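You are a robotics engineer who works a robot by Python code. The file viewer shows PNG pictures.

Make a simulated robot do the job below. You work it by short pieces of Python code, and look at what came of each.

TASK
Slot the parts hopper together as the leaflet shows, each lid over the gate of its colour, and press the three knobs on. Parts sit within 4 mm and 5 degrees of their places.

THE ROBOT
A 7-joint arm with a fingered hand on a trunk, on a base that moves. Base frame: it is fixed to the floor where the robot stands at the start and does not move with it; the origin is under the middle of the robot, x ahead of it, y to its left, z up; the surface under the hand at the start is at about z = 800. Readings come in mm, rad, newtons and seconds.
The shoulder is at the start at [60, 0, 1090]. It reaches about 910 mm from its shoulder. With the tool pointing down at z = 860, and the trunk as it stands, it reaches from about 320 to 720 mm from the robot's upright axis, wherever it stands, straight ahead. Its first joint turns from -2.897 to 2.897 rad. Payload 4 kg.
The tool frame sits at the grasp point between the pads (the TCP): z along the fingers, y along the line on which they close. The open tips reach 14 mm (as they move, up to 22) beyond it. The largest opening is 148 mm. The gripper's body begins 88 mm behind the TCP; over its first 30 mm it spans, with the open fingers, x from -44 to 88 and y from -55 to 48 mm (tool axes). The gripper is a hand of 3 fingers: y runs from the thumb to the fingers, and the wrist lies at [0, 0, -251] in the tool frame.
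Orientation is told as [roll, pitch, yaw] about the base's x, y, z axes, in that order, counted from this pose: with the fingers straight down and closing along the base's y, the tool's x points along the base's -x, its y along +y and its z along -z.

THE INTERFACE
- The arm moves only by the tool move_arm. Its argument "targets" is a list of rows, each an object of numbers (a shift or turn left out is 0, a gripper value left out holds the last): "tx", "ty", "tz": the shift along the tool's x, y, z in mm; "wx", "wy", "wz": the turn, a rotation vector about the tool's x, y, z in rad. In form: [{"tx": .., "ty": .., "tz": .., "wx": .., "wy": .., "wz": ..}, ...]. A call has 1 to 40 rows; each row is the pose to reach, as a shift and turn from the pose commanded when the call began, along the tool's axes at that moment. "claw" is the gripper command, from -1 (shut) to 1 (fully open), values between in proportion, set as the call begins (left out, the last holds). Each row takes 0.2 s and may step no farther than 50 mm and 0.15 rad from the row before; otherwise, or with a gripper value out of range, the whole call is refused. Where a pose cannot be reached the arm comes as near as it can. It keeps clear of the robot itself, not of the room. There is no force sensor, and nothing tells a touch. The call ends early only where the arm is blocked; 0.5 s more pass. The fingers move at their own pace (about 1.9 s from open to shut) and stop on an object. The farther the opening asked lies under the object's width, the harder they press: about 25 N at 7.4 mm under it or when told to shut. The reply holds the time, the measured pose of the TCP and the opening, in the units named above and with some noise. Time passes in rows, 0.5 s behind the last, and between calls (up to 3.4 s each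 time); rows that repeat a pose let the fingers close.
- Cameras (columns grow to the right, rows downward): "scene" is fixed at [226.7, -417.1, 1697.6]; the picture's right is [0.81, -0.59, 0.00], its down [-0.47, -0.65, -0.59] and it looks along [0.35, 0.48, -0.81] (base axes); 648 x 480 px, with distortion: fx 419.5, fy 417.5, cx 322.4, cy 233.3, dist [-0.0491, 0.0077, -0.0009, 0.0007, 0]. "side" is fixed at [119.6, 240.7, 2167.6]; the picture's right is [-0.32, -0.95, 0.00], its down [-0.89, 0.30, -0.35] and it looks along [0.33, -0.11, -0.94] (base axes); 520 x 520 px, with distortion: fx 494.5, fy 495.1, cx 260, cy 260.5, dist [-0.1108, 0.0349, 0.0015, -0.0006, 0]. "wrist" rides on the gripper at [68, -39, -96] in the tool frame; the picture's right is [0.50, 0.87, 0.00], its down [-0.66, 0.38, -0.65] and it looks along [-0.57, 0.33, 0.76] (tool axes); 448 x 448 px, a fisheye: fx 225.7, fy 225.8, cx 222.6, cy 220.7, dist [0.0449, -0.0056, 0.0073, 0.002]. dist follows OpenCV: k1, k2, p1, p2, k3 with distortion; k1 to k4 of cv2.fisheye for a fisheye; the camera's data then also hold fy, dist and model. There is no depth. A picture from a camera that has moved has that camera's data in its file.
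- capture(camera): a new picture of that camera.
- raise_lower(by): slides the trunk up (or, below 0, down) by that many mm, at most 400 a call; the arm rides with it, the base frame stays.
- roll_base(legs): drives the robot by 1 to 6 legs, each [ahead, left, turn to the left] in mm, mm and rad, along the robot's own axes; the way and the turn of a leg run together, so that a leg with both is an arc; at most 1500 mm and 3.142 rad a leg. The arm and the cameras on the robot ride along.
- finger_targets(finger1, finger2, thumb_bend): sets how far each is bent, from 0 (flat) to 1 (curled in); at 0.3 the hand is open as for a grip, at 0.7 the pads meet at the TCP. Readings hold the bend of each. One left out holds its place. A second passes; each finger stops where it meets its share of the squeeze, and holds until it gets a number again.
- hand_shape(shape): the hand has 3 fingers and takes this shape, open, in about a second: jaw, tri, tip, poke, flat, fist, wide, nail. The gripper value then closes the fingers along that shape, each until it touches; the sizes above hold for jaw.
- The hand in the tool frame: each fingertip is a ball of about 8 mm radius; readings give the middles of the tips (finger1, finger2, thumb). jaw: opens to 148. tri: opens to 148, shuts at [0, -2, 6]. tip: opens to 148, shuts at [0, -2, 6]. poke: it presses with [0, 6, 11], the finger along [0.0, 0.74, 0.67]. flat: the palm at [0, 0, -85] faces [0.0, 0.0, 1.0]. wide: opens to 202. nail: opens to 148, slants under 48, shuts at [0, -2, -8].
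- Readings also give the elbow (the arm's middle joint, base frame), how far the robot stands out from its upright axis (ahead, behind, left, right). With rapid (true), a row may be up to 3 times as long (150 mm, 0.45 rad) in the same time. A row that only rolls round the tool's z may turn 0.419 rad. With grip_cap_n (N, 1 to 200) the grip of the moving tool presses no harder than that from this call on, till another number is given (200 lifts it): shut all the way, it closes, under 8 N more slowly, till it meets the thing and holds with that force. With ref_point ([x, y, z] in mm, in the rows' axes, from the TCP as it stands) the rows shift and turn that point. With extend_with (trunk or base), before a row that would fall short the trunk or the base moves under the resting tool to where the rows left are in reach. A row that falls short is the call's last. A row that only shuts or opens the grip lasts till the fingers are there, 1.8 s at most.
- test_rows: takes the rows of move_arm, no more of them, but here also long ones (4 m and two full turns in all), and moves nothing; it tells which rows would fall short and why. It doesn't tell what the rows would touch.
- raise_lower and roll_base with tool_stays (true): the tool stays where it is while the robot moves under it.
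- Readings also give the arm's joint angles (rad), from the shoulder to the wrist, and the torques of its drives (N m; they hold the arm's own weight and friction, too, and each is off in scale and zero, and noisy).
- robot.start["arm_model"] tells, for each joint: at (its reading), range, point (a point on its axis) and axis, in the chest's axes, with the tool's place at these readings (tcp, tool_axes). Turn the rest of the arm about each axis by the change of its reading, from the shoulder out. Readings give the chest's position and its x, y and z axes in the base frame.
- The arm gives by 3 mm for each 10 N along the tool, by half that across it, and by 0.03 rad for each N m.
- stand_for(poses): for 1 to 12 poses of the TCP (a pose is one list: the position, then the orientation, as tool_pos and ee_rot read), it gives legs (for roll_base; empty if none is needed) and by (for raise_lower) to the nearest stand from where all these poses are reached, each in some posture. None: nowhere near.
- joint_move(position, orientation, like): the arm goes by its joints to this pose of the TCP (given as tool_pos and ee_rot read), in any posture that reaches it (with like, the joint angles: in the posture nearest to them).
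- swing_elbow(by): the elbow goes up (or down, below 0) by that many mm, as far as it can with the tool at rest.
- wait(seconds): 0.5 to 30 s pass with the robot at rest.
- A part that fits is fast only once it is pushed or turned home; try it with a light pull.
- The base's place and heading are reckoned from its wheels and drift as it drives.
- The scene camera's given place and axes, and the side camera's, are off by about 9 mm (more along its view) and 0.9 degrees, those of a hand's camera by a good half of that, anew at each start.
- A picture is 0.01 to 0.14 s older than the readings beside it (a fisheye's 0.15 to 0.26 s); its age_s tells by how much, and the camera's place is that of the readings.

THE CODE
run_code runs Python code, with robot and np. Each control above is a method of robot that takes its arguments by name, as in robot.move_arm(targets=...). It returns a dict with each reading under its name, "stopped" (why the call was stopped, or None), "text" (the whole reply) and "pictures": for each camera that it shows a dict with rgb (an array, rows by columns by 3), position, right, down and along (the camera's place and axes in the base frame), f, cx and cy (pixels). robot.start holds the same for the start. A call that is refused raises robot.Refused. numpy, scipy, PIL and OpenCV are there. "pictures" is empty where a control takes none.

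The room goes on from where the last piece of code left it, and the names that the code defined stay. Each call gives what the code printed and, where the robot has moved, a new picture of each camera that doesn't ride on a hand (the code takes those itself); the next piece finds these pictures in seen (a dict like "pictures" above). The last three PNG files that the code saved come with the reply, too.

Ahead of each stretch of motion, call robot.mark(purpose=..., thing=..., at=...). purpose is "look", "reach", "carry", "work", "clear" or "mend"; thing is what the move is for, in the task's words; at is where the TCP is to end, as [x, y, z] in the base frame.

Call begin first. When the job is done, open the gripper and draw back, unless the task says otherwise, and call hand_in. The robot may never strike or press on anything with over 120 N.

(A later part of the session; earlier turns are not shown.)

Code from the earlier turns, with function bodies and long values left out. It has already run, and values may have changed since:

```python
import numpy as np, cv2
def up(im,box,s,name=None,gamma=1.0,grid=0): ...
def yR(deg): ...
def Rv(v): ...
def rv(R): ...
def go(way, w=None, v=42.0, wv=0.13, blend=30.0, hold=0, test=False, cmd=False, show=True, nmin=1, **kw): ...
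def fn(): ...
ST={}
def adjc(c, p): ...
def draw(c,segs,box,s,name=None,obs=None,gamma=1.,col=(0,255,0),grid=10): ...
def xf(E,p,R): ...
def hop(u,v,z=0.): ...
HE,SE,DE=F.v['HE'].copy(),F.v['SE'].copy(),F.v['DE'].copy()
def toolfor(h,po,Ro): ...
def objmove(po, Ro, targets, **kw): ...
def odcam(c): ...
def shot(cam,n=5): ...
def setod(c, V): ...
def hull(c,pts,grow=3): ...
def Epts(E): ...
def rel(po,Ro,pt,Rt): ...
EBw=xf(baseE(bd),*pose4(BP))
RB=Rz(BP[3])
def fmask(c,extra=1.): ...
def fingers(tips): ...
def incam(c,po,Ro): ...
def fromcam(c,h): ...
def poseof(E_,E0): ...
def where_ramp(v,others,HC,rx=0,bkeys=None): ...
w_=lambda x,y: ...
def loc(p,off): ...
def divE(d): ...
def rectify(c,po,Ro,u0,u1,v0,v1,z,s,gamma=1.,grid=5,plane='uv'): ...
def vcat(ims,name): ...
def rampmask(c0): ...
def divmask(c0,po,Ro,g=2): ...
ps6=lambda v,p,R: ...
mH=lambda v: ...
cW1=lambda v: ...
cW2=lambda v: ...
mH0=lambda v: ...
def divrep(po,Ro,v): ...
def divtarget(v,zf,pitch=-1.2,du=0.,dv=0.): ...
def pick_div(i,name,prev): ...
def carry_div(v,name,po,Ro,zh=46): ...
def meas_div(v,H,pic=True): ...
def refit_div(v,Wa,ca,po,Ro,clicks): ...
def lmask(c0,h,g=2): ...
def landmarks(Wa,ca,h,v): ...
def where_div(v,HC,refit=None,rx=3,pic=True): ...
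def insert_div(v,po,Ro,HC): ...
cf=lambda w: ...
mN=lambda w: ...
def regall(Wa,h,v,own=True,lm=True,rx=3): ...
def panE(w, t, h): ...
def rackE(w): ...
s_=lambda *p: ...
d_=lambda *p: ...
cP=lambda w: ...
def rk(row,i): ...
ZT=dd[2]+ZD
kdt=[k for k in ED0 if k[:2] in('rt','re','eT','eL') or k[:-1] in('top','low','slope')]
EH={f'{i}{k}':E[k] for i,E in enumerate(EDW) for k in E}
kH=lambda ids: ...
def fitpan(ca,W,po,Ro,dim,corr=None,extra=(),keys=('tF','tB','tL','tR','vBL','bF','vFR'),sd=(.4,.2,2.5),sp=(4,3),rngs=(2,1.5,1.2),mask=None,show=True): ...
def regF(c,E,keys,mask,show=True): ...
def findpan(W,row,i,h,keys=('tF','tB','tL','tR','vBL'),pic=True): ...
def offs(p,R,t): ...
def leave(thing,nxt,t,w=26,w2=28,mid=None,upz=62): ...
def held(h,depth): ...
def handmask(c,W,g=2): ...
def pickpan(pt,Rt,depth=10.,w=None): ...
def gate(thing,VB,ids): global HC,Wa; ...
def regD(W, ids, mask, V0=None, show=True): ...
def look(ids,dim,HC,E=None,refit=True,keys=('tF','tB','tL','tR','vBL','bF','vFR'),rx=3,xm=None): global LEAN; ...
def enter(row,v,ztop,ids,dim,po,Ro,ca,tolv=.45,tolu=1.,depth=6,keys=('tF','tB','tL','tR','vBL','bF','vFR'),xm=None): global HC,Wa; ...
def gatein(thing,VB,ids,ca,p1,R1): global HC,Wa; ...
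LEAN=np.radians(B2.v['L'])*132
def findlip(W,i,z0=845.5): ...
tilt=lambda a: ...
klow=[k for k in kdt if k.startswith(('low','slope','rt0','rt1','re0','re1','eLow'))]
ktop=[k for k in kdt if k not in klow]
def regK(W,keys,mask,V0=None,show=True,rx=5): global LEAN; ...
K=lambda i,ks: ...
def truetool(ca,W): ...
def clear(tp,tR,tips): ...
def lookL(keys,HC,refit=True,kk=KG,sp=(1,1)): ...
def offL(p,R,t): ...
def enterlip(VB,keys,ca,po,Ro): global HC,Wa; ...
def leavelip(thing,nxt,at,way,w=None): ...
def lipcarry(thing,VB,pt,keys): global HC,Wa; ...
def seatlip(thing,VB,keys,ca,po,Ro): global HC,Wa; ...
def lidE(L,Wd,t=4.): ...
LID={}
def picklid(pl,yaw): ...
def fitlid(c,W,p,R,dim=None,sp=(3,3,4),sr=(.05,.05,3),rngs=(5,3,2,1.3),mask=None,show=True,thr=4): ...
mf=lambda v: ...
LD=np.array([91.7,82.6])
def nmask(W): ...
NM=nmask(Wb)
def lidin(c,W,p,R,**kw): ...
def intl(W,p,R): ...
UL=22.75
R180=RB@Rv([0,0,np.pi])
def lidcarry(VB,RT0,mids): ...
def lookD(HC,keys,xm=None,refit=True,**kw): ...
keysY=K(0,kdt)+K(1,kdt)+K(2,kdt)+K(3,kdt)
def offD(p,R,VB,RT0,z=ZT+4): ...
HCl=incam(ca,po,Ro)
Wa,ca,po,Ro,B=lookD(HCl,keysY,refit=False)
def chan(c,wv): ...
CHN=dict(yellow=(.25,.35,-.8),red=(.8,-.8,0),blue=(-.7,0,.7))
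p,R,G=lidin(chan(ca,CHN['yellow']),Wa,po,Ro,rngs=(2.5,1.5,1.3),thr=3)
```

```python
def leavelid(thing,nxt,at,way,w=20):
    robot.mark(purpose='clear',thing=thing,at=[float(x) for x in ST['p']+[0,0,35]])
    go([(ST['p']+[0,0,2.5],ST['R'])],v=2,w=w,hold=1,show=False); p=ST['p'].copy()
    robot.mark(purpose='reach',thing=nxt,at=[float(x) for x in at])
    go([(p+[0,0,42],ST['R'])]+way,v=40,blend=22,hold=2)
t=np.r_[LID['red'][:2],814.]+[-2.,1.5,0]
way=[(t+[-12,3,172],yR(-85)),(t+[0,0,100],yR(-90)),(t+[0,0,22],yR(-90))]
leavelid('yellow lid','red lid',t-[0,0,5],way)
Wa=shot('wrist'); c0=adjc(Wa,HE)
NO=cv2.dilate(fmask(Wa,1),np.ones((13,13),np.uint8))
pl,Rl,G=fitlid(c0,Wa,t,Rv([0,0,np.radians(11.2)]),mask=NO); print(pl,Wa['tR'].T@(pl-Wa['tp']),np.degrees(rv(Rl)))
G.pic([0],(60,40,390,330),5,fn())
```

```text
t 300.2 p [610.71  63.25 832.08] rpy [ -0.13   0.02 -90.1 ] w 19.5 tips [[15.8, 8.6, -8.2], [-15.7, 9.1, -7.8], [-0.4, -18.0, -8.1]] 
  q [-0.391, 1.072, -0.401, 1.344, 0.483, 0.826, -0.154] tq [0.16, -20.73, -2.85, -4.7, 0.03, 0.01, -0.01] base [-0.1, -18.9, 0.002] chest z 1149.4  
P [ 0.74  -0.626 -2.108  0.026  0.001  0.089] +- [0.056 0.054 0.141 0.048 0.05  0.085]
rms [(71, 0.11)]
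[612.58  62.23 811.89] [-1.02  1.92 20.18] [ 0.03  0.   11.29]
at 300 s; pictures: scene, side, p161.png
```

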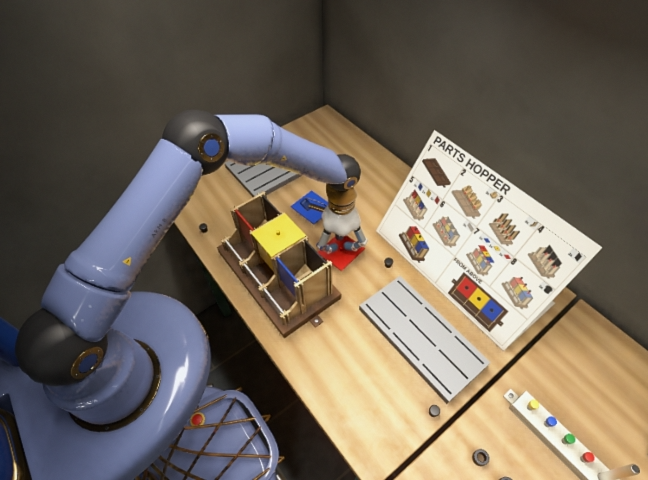

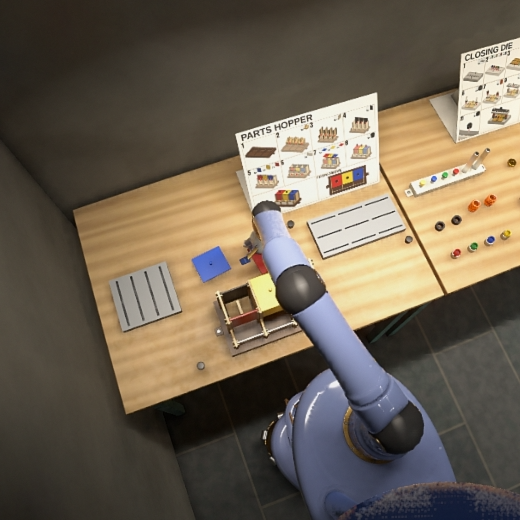

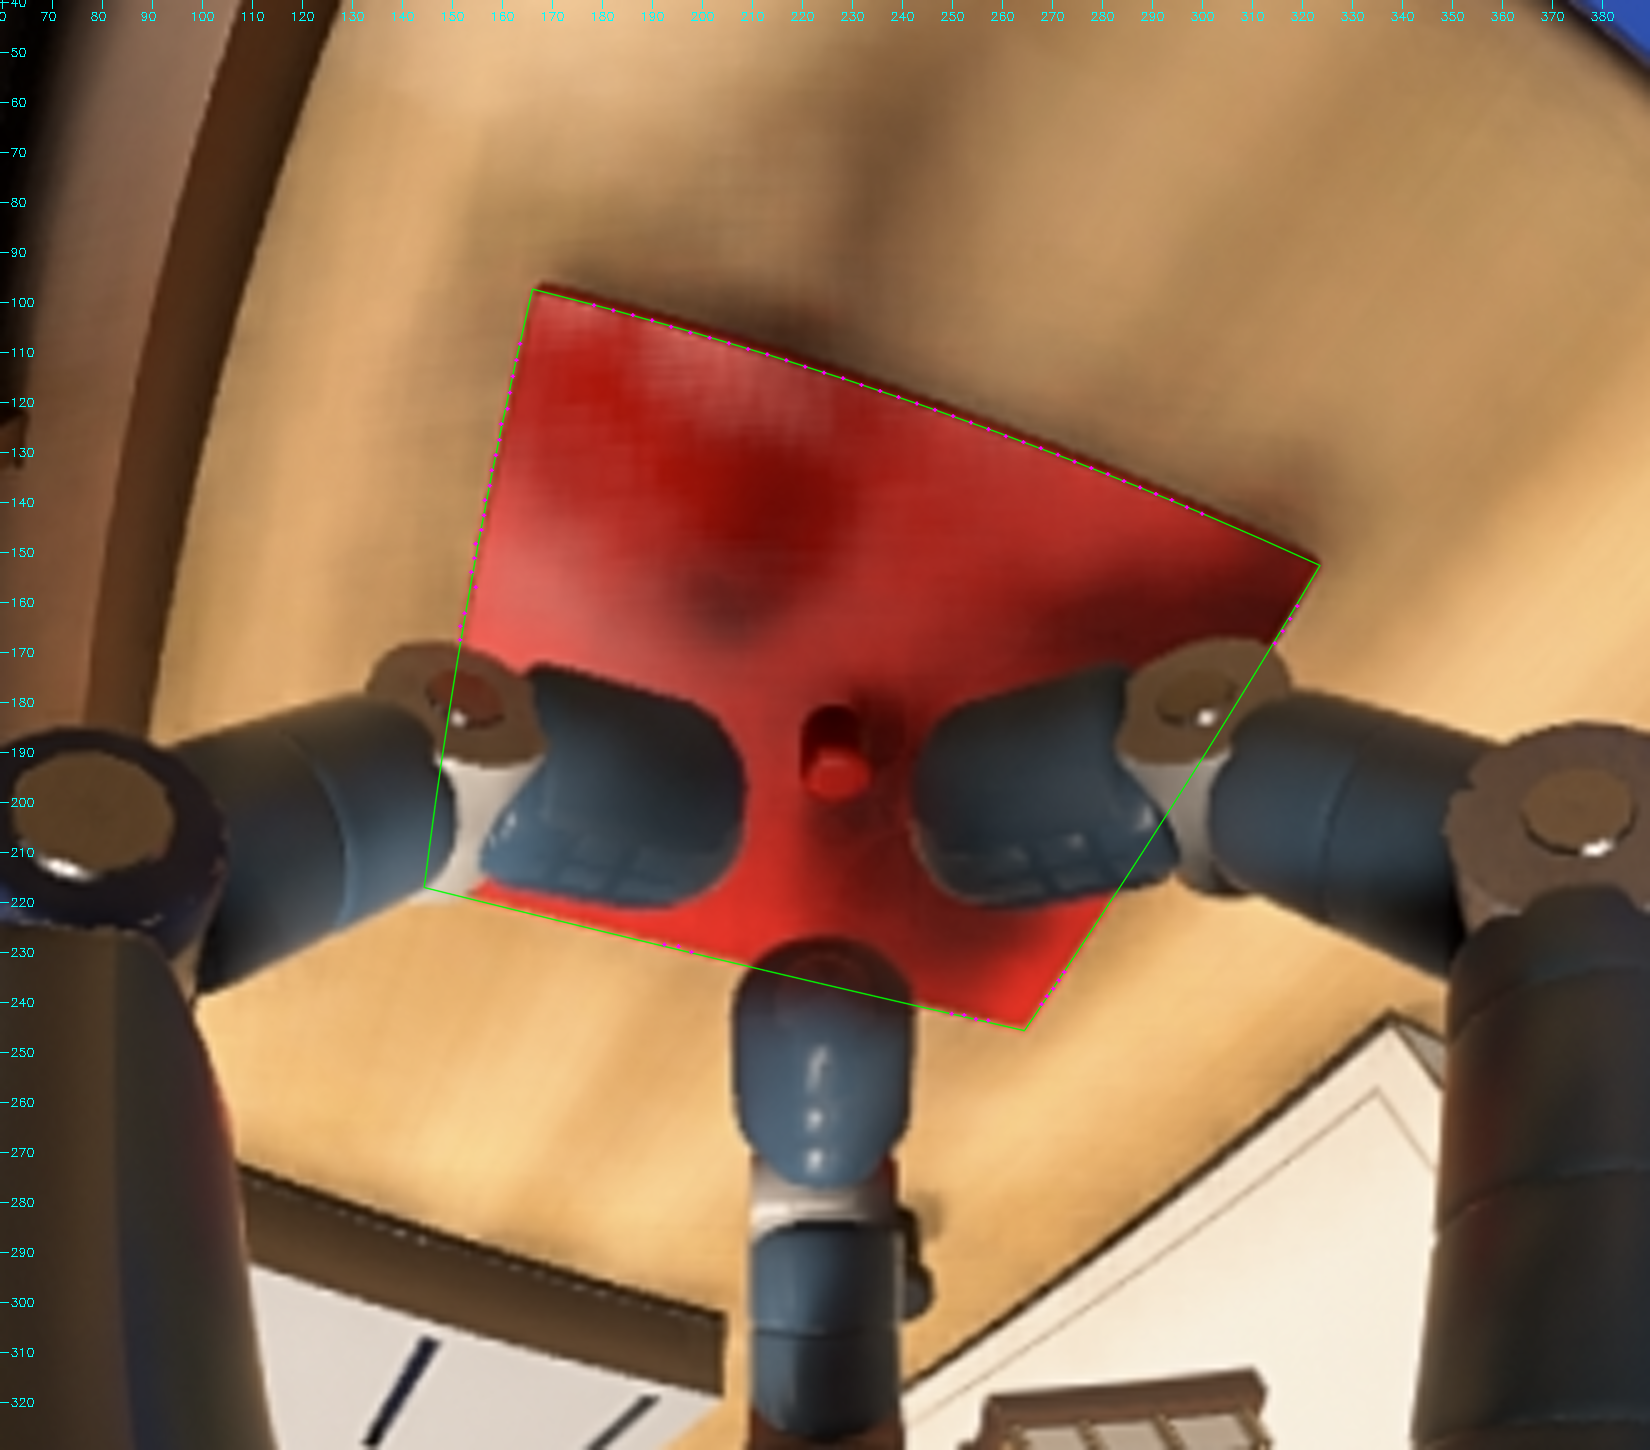

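```python
def picklid(pl,Rg):
    g=pl-Rg@[-.2,-.4,-5.3]
    go([(g+[0,0,13],Rg),(g,Rg)],v=7,blend=5)
    go([(ST['p']+[0,0,-.3],ST['R'])],v=2,w=0,grip_cap_n=8,hold=4)
    return g
Rg=yR(-90); g=picklid(pl,Rg)
robot.mark(purpose='carry',thing='red lid',at=[float(x) for x in hop(UL,86.03,ZT)])
go([(ST['p']+[0,0,18],ST['R'])],v=7,hold=1)
W=shot('wrist'); c=adjc(W,HE); p,R,G=lidin(c,W,W['tp']+W['tR']@[-.3,-.2,-5.],W['tR']@Rg.T@Rl,rngs=(6,4,3,2,1.3)); print(intl(W,p,R))
G.pic([0],(100,70,360,300),6,fn())
```

```text
t 301.8 p [613.45  60.88 809.58] rpy [ -0.14  -0.15 -90.07] w 19.7 tips [[15.8, 8.6, -8.2], [-15.7, 9.1, -7.8], [-0.8, -17.2, -8.2]] 
  q [-0.386, 1.131, -0.401, 1.311, 0.513, 0.803, -0.168] tq [0.76, -19.93, -2.43, -4.16, -0.01, 0.08, -0.02] base [-0.1, -18.9, 0.002] chest z 1150.3  
t 303.3 p [613.37  60.87 809.2 ] rpy [ -0.12  -0.15 -90.06] w 5.2 tips [[7.5, 4.5, -9.5], [-8.4, 5.1, -8.5], [-0.4, -9.7, -8.3]] 
  q [-0.386, 1.131, -0.401, 1.311, 0.513, 0.801, -0.168] tq [0.1, -20.08, -2.87, -5.04, 0.07, -0.02, 0.02] base [-0.1, -18.9, 0.002] chest z 1150.3  
t 304.8 p [613.65  62.14 826.5 ] rpy [ -0.11   0.02 -90.1 ] w 4.9 tips [[7.5, 4.5, -9.5], [-9.1, 6.0, -8.4], [-0.4, -9.0, -8.2]] 
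  q [-0.391, 1.096, -0.408, 1.326, 0.501, 0.824, -0.162] tq [0.25, -21.18, -3.13, -5.43, -0.03, 0.13, 0.06] base [-0.1, -18.9, 0.002] chest z 1150.3  
P [ 0.694 -0.557 -0.794  0.797 -1.349 -0.974] +- [0.079 0.109 0.216 0.222 0.215 0.113]
rms [(92, 0.14)]
(array([-0.71,  0.59, -4.21]), array([-1.17,  1.05,  0.97]))
at 305 s; pictures: scene, side, p162.png
```

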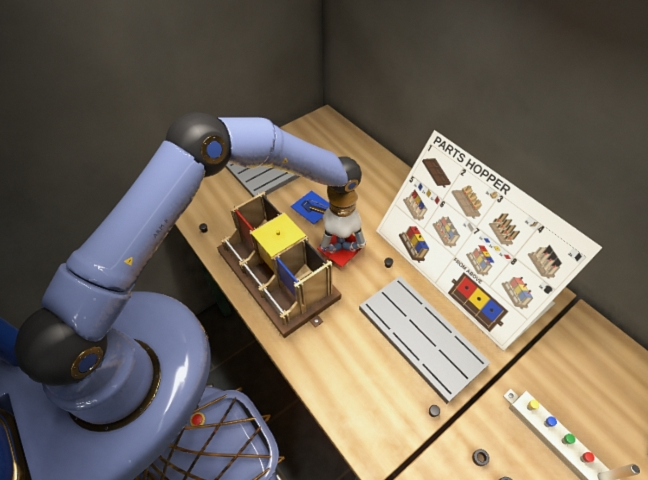

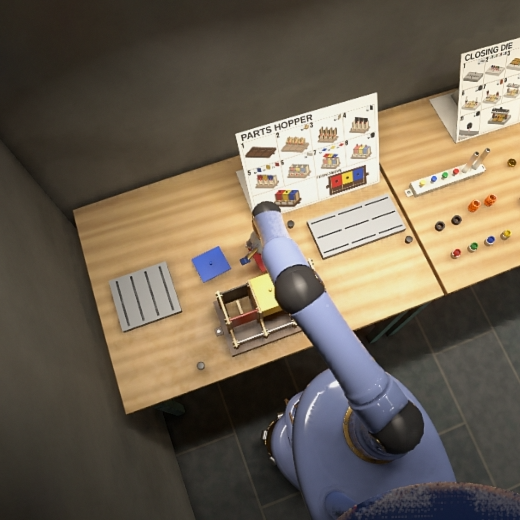

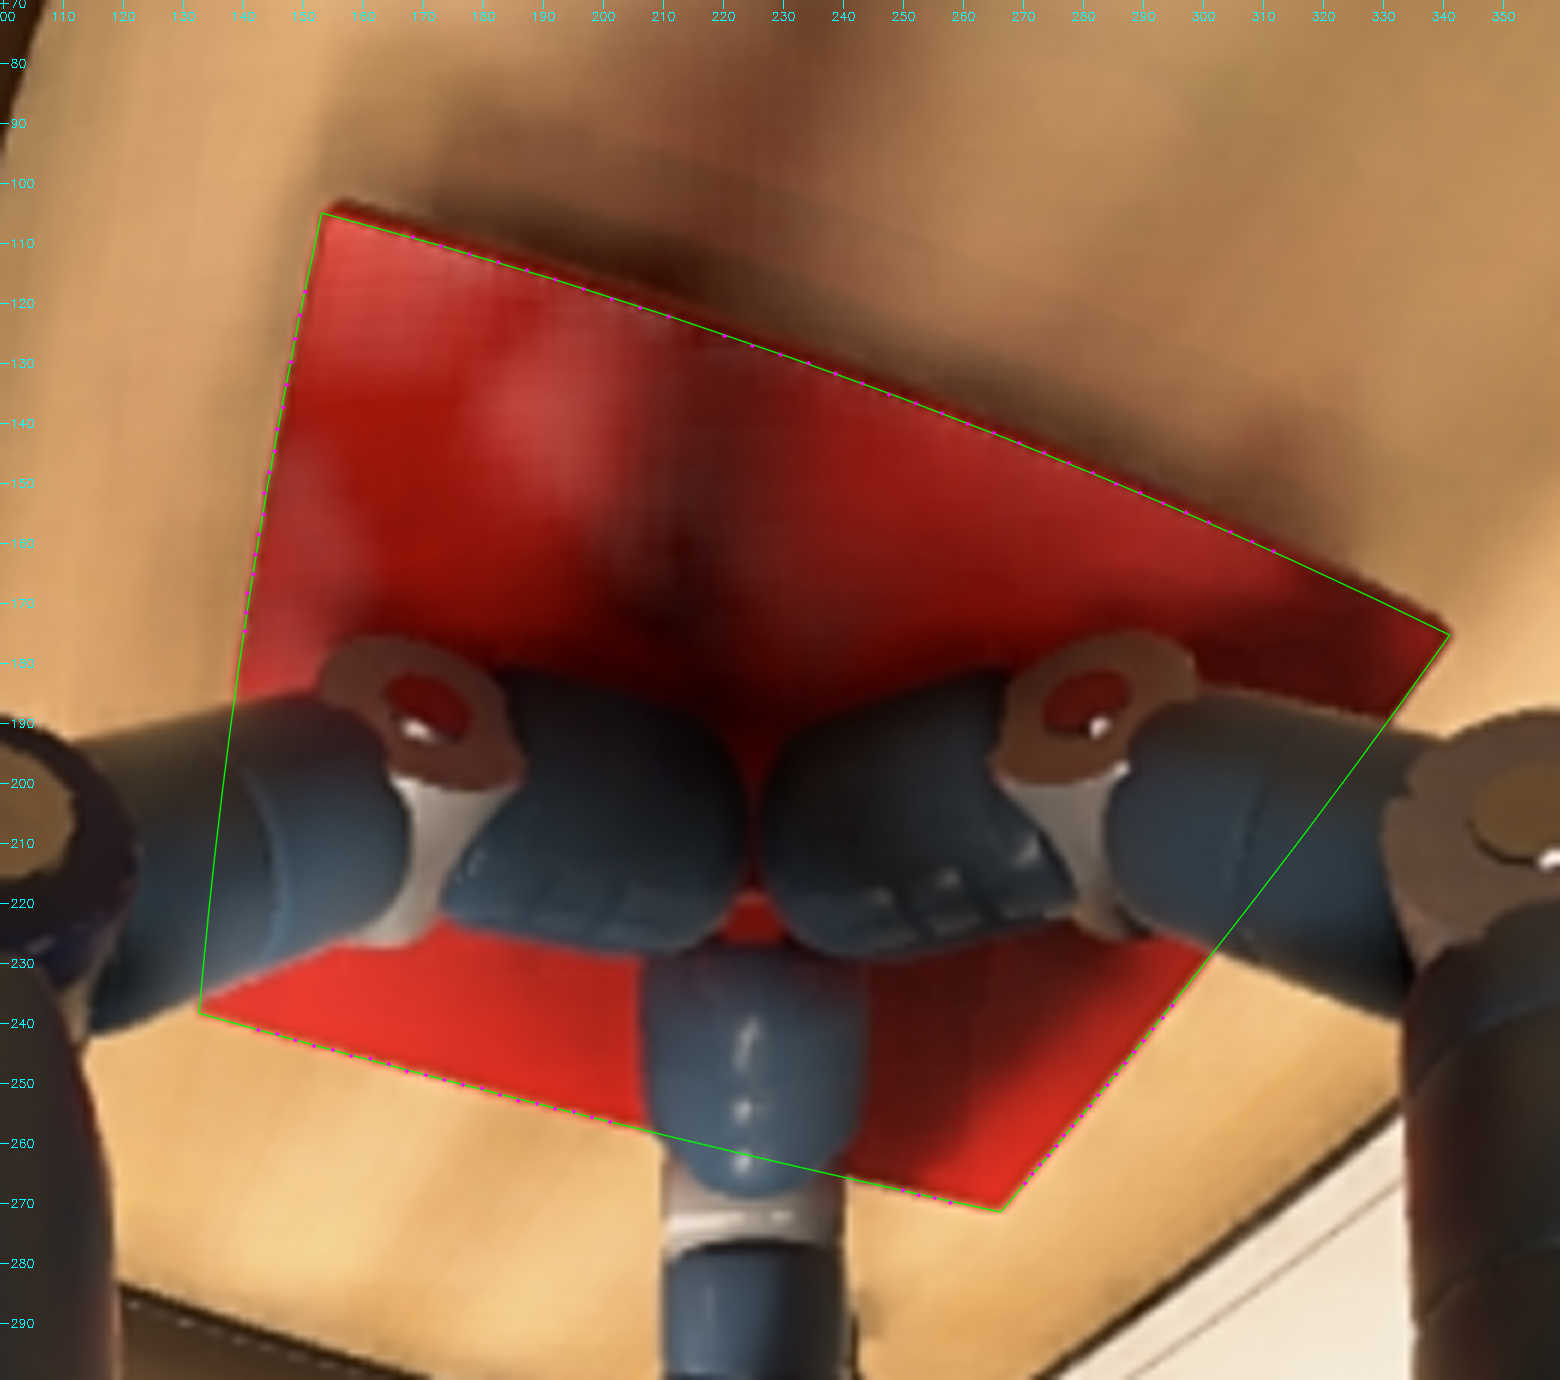

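```python
HCl=incam(c,p,R); HTl=(W['tR'].T@(p-W['tp']),W['tR'].T@R)
def lidcarry(VB,RT0,mids,dz=13.5):
    pT,RT=toolfor(HTl,hop(UL-1.5,VB+1.2,ZT+4+dz),RT0); p,R=ST['p'].copy(),ST['R'].copy(); w=rv(RT@R.T)
    q=np.array(mids[-1][0],float); dv=(q-pT)[:2]; dv/=np.linalg.norm(dv)
    return [(np.array(q,float),Rv(w*f)@R) for q,f in mids]+[(pT+np.r_[dv*18,14],RT),(pT,RT)]
VB=86.03; way=lidcarry(VB,RB,[((612,75,920),.2),((600,130,984),.7)])
go(way,v=30,wv=.1,blend=35,hold=2)
keysRd=K(0,kdt)+K(1,klow)+K(2,klow+ktop)+K(3,klow+ktop)
YM=lambda c:hull(c,Epts(xf(lidE(*LD),hop(UL,0,ZT+4),RB)),2)
Wa,ca,po,Ro,B=lookD(HCl,keysRd,xm=YM,rngs=(6,4,3,2,1.3)); offD(po,Ro,VB,RB); print(intl(Wa,*fromcam(adjc(Wa,HE),incam(ca,po,Ro))))
draw(ca,[EH[k] for k in keysRd]+[xf(lidE(*LD),po,Ro)[k] for k in('tF','tL','tB','tR')]+[xf(lidE(*LD),hop(UL,0,ZT+4),RB)[k] for k in('tF','tL','tB','tR')],(40,10,380,330),5,fn(),gamma=.8)
```

```text
t 308.1 p [460.46 188.82 963.52] rpy [ -1.02  -1.08 -98.31] w 4.9 tips [[7.5, 4.5, -9.5], [-8.0, 6.3, -8.5], [-0.4, -9.0, -8.2]] 
  q [-0.894, 0.613, -0.541, 1.813, 0.396, 0.852, 0.304] tq [0.44, -14.84, -2.44, -5.82, 0.02, 0.14, -0.02] base [-0.1, -18.9, 0.002] chest z 1151.0  
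P [-0.035  0.081  0.439 -0.548  0.599  0.25 ] +- [0.075 0.092 0.168 0.175 0.187 0.103]
rms [(93, 0.18)]
V [ 3.22  0.72  2.9  -0.   -0.01  0.  ] lean [ 0.45 -2.16  0.   -1.02]
   off [-1.88  0.4  16.75] [-0.84  0.15  0.81]
(array([-0.65,  0.53, -4.64]), array([-0.68,  0.39,  0.73]))
at 308 s; pictures: scene, side, p163.png
```

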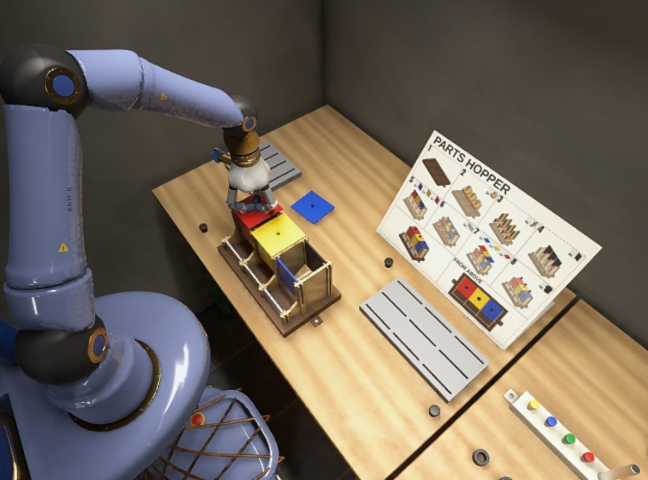

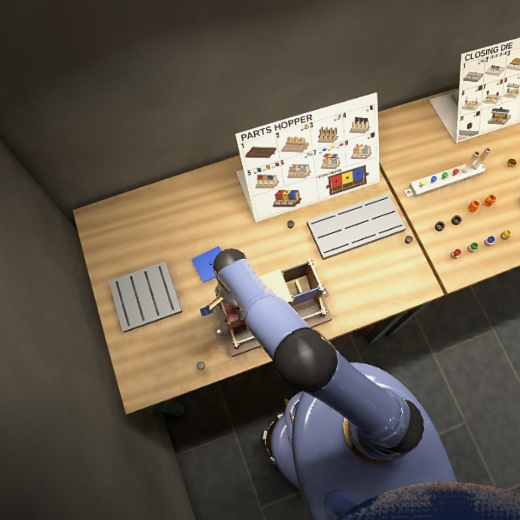

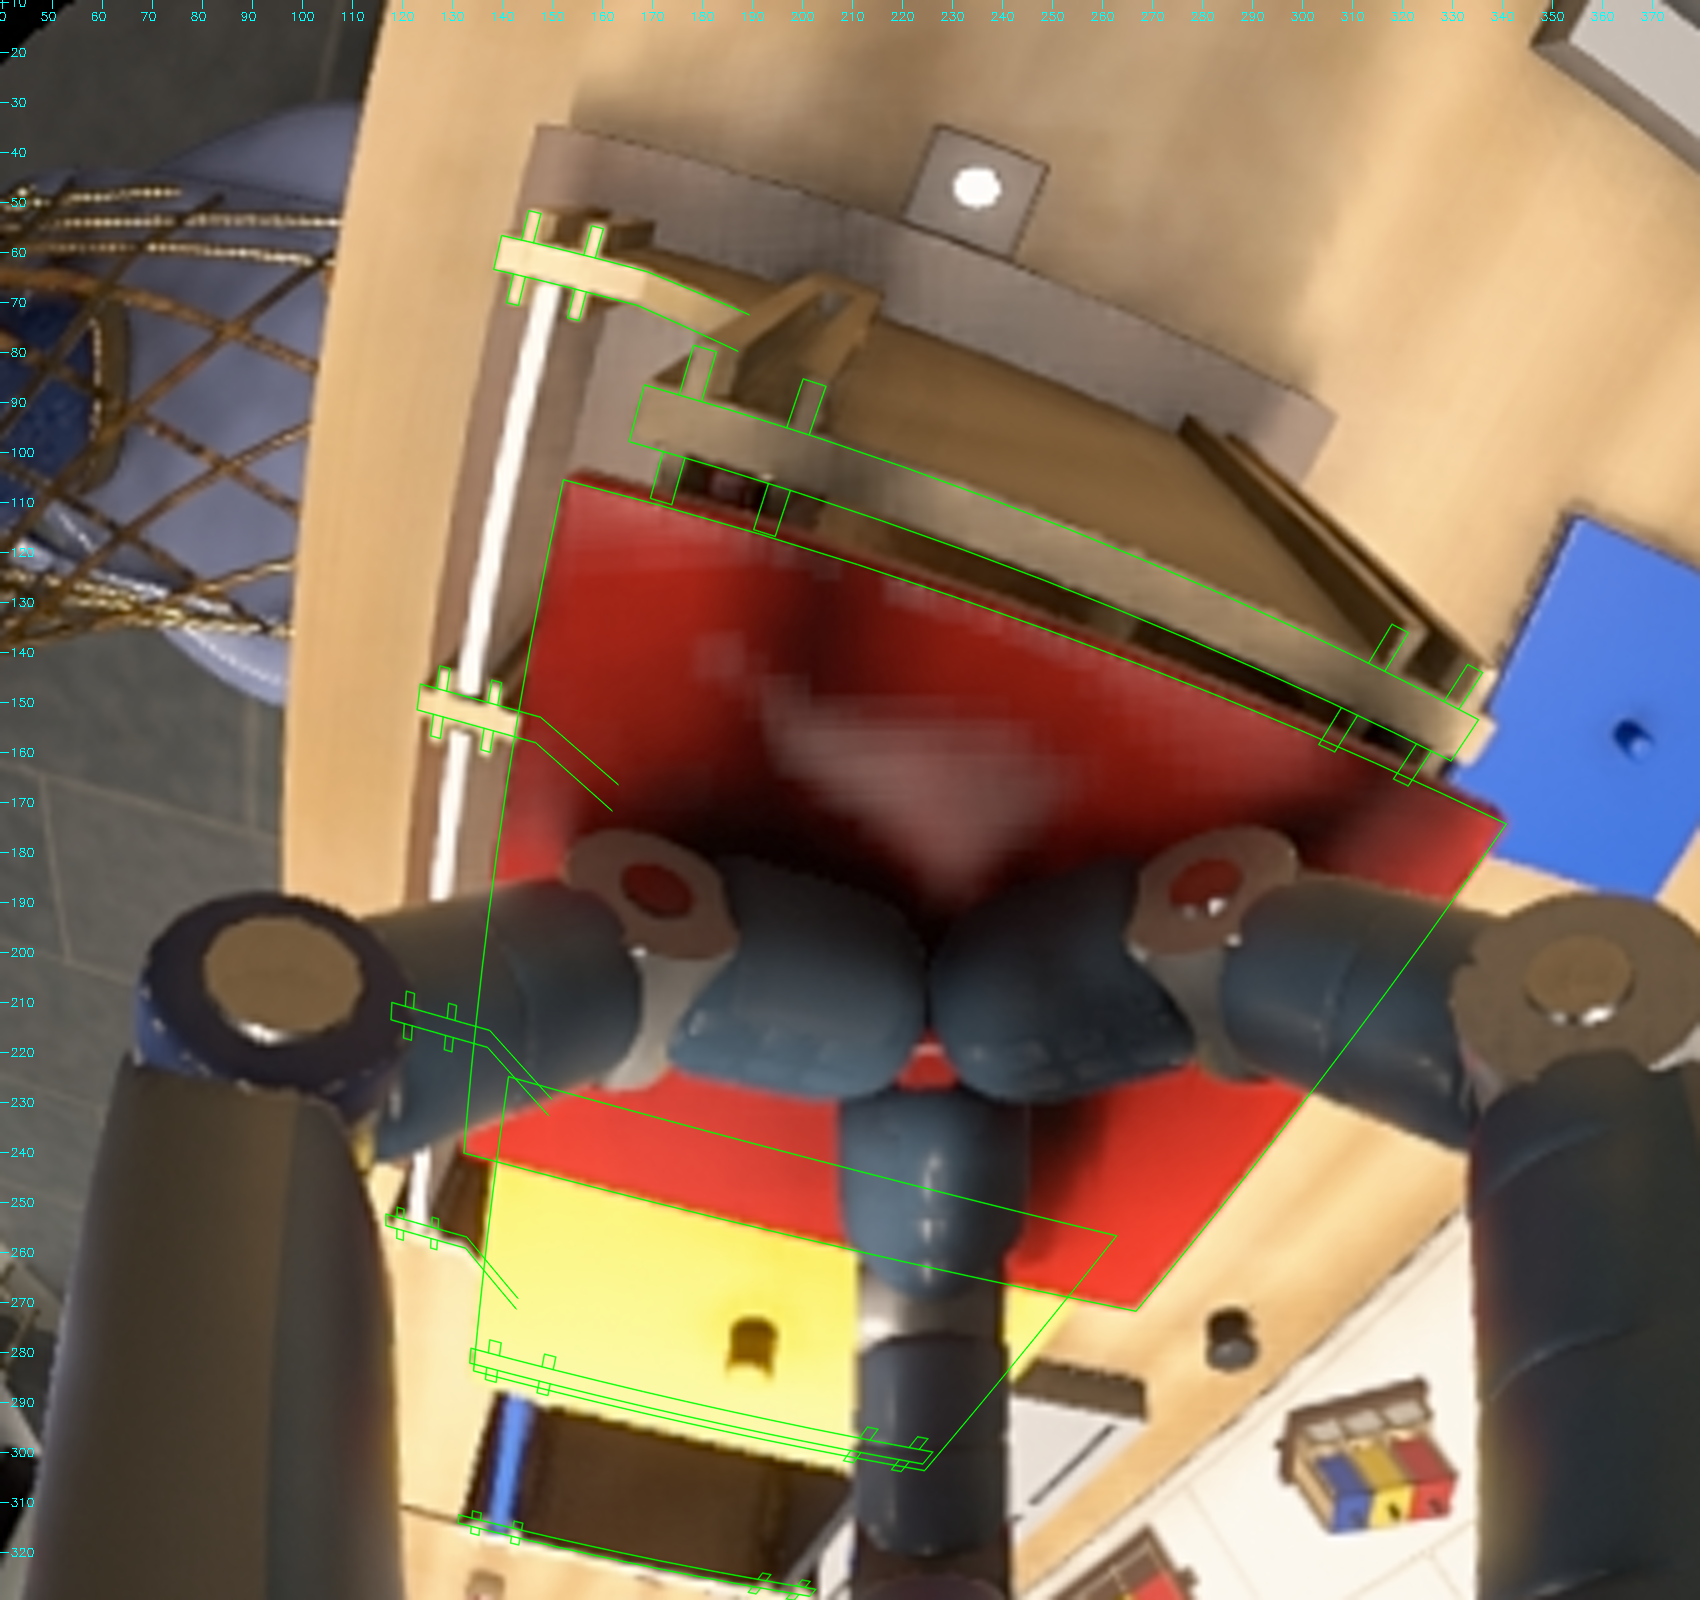

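```python
EH.update({'Y'+k:e for k,e in xf(lidE(*LD),hop(UL-.3,-.3,ZT+3.7),RB).items()})
c0=adjc(Wa,HE); hl=incam(ca,po,Ro); p,R=fromcam(c0,hl); m=hull(c0,Epts(xf(lidE(*LD),p,R)),3)|NM
keysRd=K(0,kdt)+K(1,klow)+K(3,ktop)+['YtF','YtR','YtB','BoL','BoF']
best=None
for V0 in ([2.5,-1.5,0],[1.5,-1.5,-1],[1,0,0],[2.5,0,-1]):
    cc,B=regK(Wa,keysRd,m,V0=np.r_[V0,0,0,0])
ca=cc; po,Ro=fromcam(ca,hl); offD(po,Ro,VB,RB)
B.pic([0],(100,20,360,330),6,fn(),gamma=.7)
```

```text
V [ 3.141 -0.472  0.082  0.002  0.003  0.002] +- [0.098 0.156 0.078 0.001 0.001 0.001]
L [-0.011  0.003 -0.     0.955] +- [0.07  0.135 0.3   0.158]
U [ 0.093 -0.143  0.     0.059] +- [0.106 0.118 0.25  0.15 ]
rms [(397, 0.29)]
V [ 3.16  -0.5    0.085  0.002  0.003  0.002] +- [0.096 0.156 0.077 0.001 0.001 0.001]
L [-0.023 -0.012  0.     1.01 ] +- [0.07  0.133 0.3   0.159]
U [ 0.12  -0.144  0.     0.096] +- [0.105 0.117 0.25  0.159]
rms [(396, 0.29)]
V [ 1.372 -0.613  0.085  0.003 -0.005  0.002] +- [0.178 0.182 0.1   0.001 0.001 0.001]
L [-0.052  0.302  0.     1.097] +- [0.084 0.147 0.3   0.174]
U [ 0.71  -0.766  0.     0.442] +- [0.169 0.136 0.25  0.187]
rms [(316, 0.24)]
V [ 3.138 -0.384  0.07   0.002  0.003  0.002] +- [0.098 0.157 0.079 0.001 0.001 0.001]
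L [ 0.027  0.02  -0.     0.887] +- [0.071 0.135 0.3   0.159]
U [ 0.091 -0.143  0.     0.026] +- [0.106 0.117 0.25  0.151]
rms [(394, 0.29)]
   off [-1.95 -0.73 13.91] [-0.49  0.62  0.77]
at 308 s; pictures: p164.png
```

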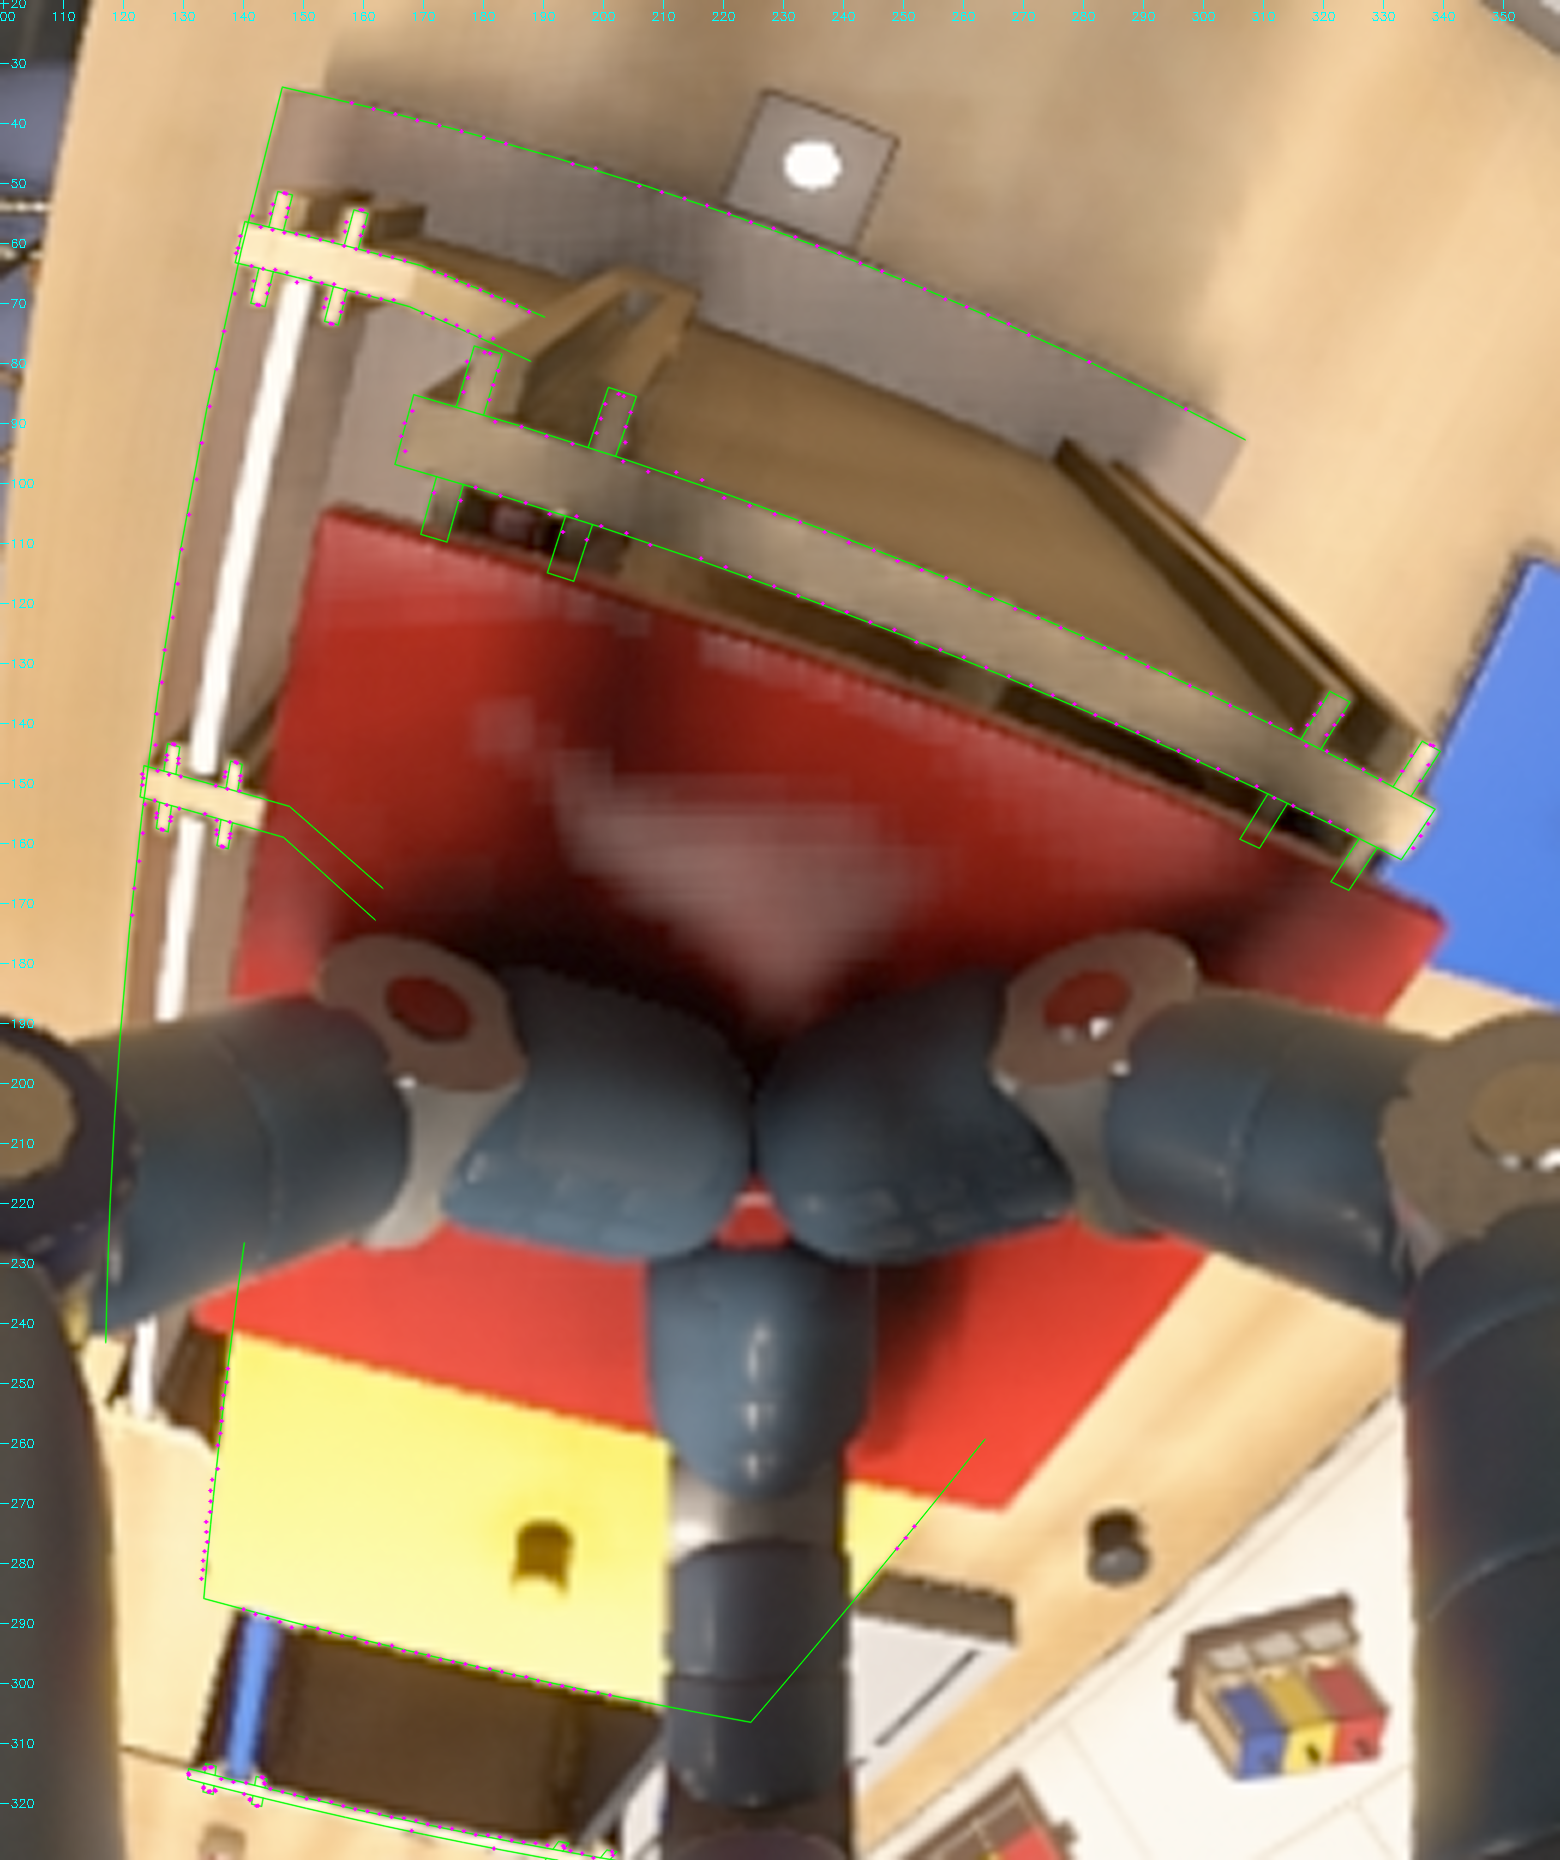

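```python
def lookD(HC,keys,V0s=([2.8,-1,0],[1.3,-1,0],[2,-2.5,0],[2,.5,0]),refit=True,xm=None,**kw):
    W=shot('wrist'); c0=adjc(W,HE); p,R=fromcam(c0,HC)
    if refit: p,R,G=lidin(c0,W,p,R,**kw)
    m=hull(c0,Epts(xf(lidE(*LD),p,R)),3)|NM
    if xm is not None: m=m|xm(c0)
    res=[]
    for V0 in V0s:
        ca,B=regK(W,keys,m,V0=np.r_[V0,0,0,0],show=False); res.append((np.abs(B.v['U']).sum()+np.abs(B.v['L'][:3]).sum(),ca,B,LEAN.copy()))
    sc,ca,B,L=min(res,key=lambda r:r[0]); print('V',B.v['V'],'lean',L,[round(r[0],2) for r in res]); p,R=fromcam(ca,incam(c0,p,R))
    return W,ca,p,R,B
def setlid(thing,VB,RT0,keys,ca,po,Ro,box,xm=None):
    global Wa,HCl
    HCl=incam(ca,po,Ro); objmove(po,Ro,[(hop(UL,VB,ZT+4+8),RT0)],v=3,wv=.02,hold=2)
    Wa,ca,po,Ro,B=lookD(HCl,keys,rngs=(2.5,1.5,1.3),xm=xm); d,a=offD(po,Ro,VB,RT0)
    if np.abs(d[:2]).max()<1.3 and np.abs(a).max()<1.3:
        HCl=incam(ca,po,Ro); robot.mark(purpose='work',thing=thing,at=[float(x) for x in hop(UL,VB,ZT-1)])
        objmove(po,Ro,[(hop(UL,VB,ZT+4+6),RT0),(hop(UL,VB,ZT+4-4.),RT0)],v=2.5,wv=.02,hold=1,blend=1)
        Wa,ca,po,Ro,B=lookD(HCl,keys,refit=False,xm=xm); offD(po,Ro,VB,RT0)
    draw(ca,[EH[k] for k in keys]+[xf(lidE(*LD),po,Ro)[k] for k in('tF','tL','tB','tR')],box,6,fn(),gamma=.8); return ca,po,Ro
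ca,po,Ro=setlid('red lid',VB,RB,keysRd,ca,po,Ro,(100,30,370,330))
```

```text
t 309.7 p [464.32 190.38 957.56] rpy [ -0.69  -0.18 -99.27] w 5.0 tips [[8.0, 5.9, -8.7], [-9.6, 5.4, -9.2], [-0.4, -9.0, -8.2]] 
  q [-0.904, 0.625, -0.56, 1.82, 0.436, 0.834, 0.286] tq [0.63, -14.97, -2.8, -5.59, 0.04, 0.02, -0.02] base [-0.1, -18.9, 0.002] chest z 1147.8  
P [ 0.109 -0.026 -0.085 -0.127  0.042 -0.073] +- [0.07  0.086 0.161 0.169 0.183 0.101]
rms [(91, 0.15)]
V [ 1.25 -1.45  0.27  0.    0.    0.  ] lean [ 0.11 -0.26 -0.    1.86] [np.float64(1.31), np.float64(0.38), np.float64(0.37), np.float64(1.14)]
   off [ 0.09 -0.39  8.05] [ 0.11  0.15 -0.36]
t 311.4 p [463.71 190.25 948.39] rpy [ -0.08  -0.37 -98.78] w 5.0 tips [[8.0, 5.9, -8.7], [-9.6, 5.4, -9.2], [-0.4, -9.0, -8.2]] 
  q [-0.902, 0.641, -0.55, 1.826, 0.44, 0.806, 0.279] tq [0.06, -12.66, -2.07, -3.11, 0.02, -0.08, 0.0] base [-0.1, -18.9, 0.002] chest z 1149.1  
V [ 2.71 -0.59  0.4   0.    0.    0.  ] lean [ 0.18 -0.1   0.    2.14] [np.float64(0.38), np.float64(1.17), np.float64(0.35), np.float64(0.3)]
   off [ 0.93  0.34 -0.98] [-0.1  -0.43  0.2 ]
Traceback (most recent call last):
  File "code145", line 20, in <module>
    ca,po,Ro=setlid('red lid',VB,RB,keysRd,ca,po,Ro,(100,30,370,330))
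             ~~~~~~^^^^^^^^^^^^^^^^^^^^^^^^^^^^^^^^^^^^^^^^^^^^^^^^^^
  File "code145", line 19, in setlid
    draw(ca,[EH[k] for k in keys]+[xf(lidE(*LD),po,Ro)[k] for k in('tF','tL','tB','tR')],box,6,fn(),gamma=.8); return ca,po,Ro
             ~~^^^
KeyError: 'BoL'
at 311 s; pictures: scene, side
```

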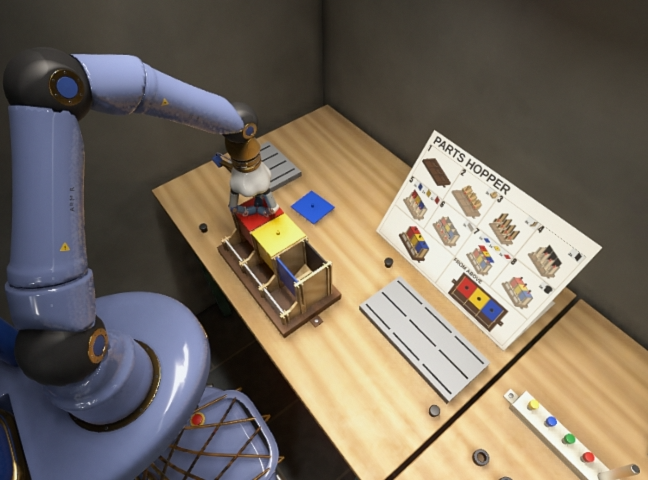

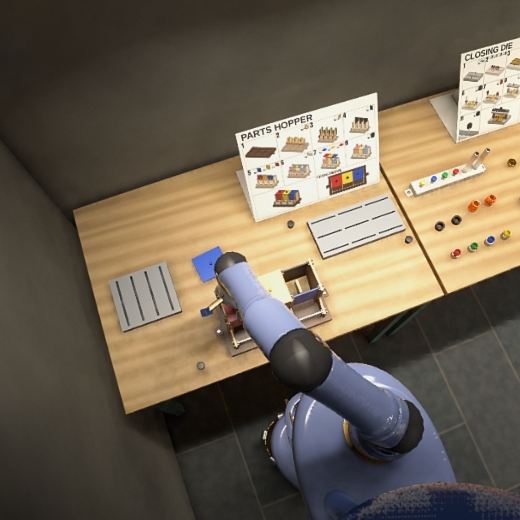

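```python
EH.update({'B'+k:e for k,e in EBw.items()}); EH.update({'R'+k:e for k,e in xf(lidE(*LD),hop(UL+.5,86.2,ZT+3.7),RB).items()})
up(Wa['rgbf'],(100,30,370,330),5,fn(),gamma=.8)
t=np.r_[LID['blue'][:2],814.]+[-2.,1.5,0]
way=[(t+[-20,-3,172],yR(-120)),(t+[0,0,100],yR(-127)),(t+[0,0,24],yR(-127))]
go([(ST['p']+[0,0,42],ST['R'])]+way+[(t-[0,0,9],yR(-127))],test=True)
```

```text
12 every row is in reach
fingertips at the last pose, as now bent (base frame): [[651.0, 228.0, 810.0], [641.0, 214.0, 810.0], [634.0, 231.0, 810.0]]
at 311 s; pictures: scene, side, p165.png
```

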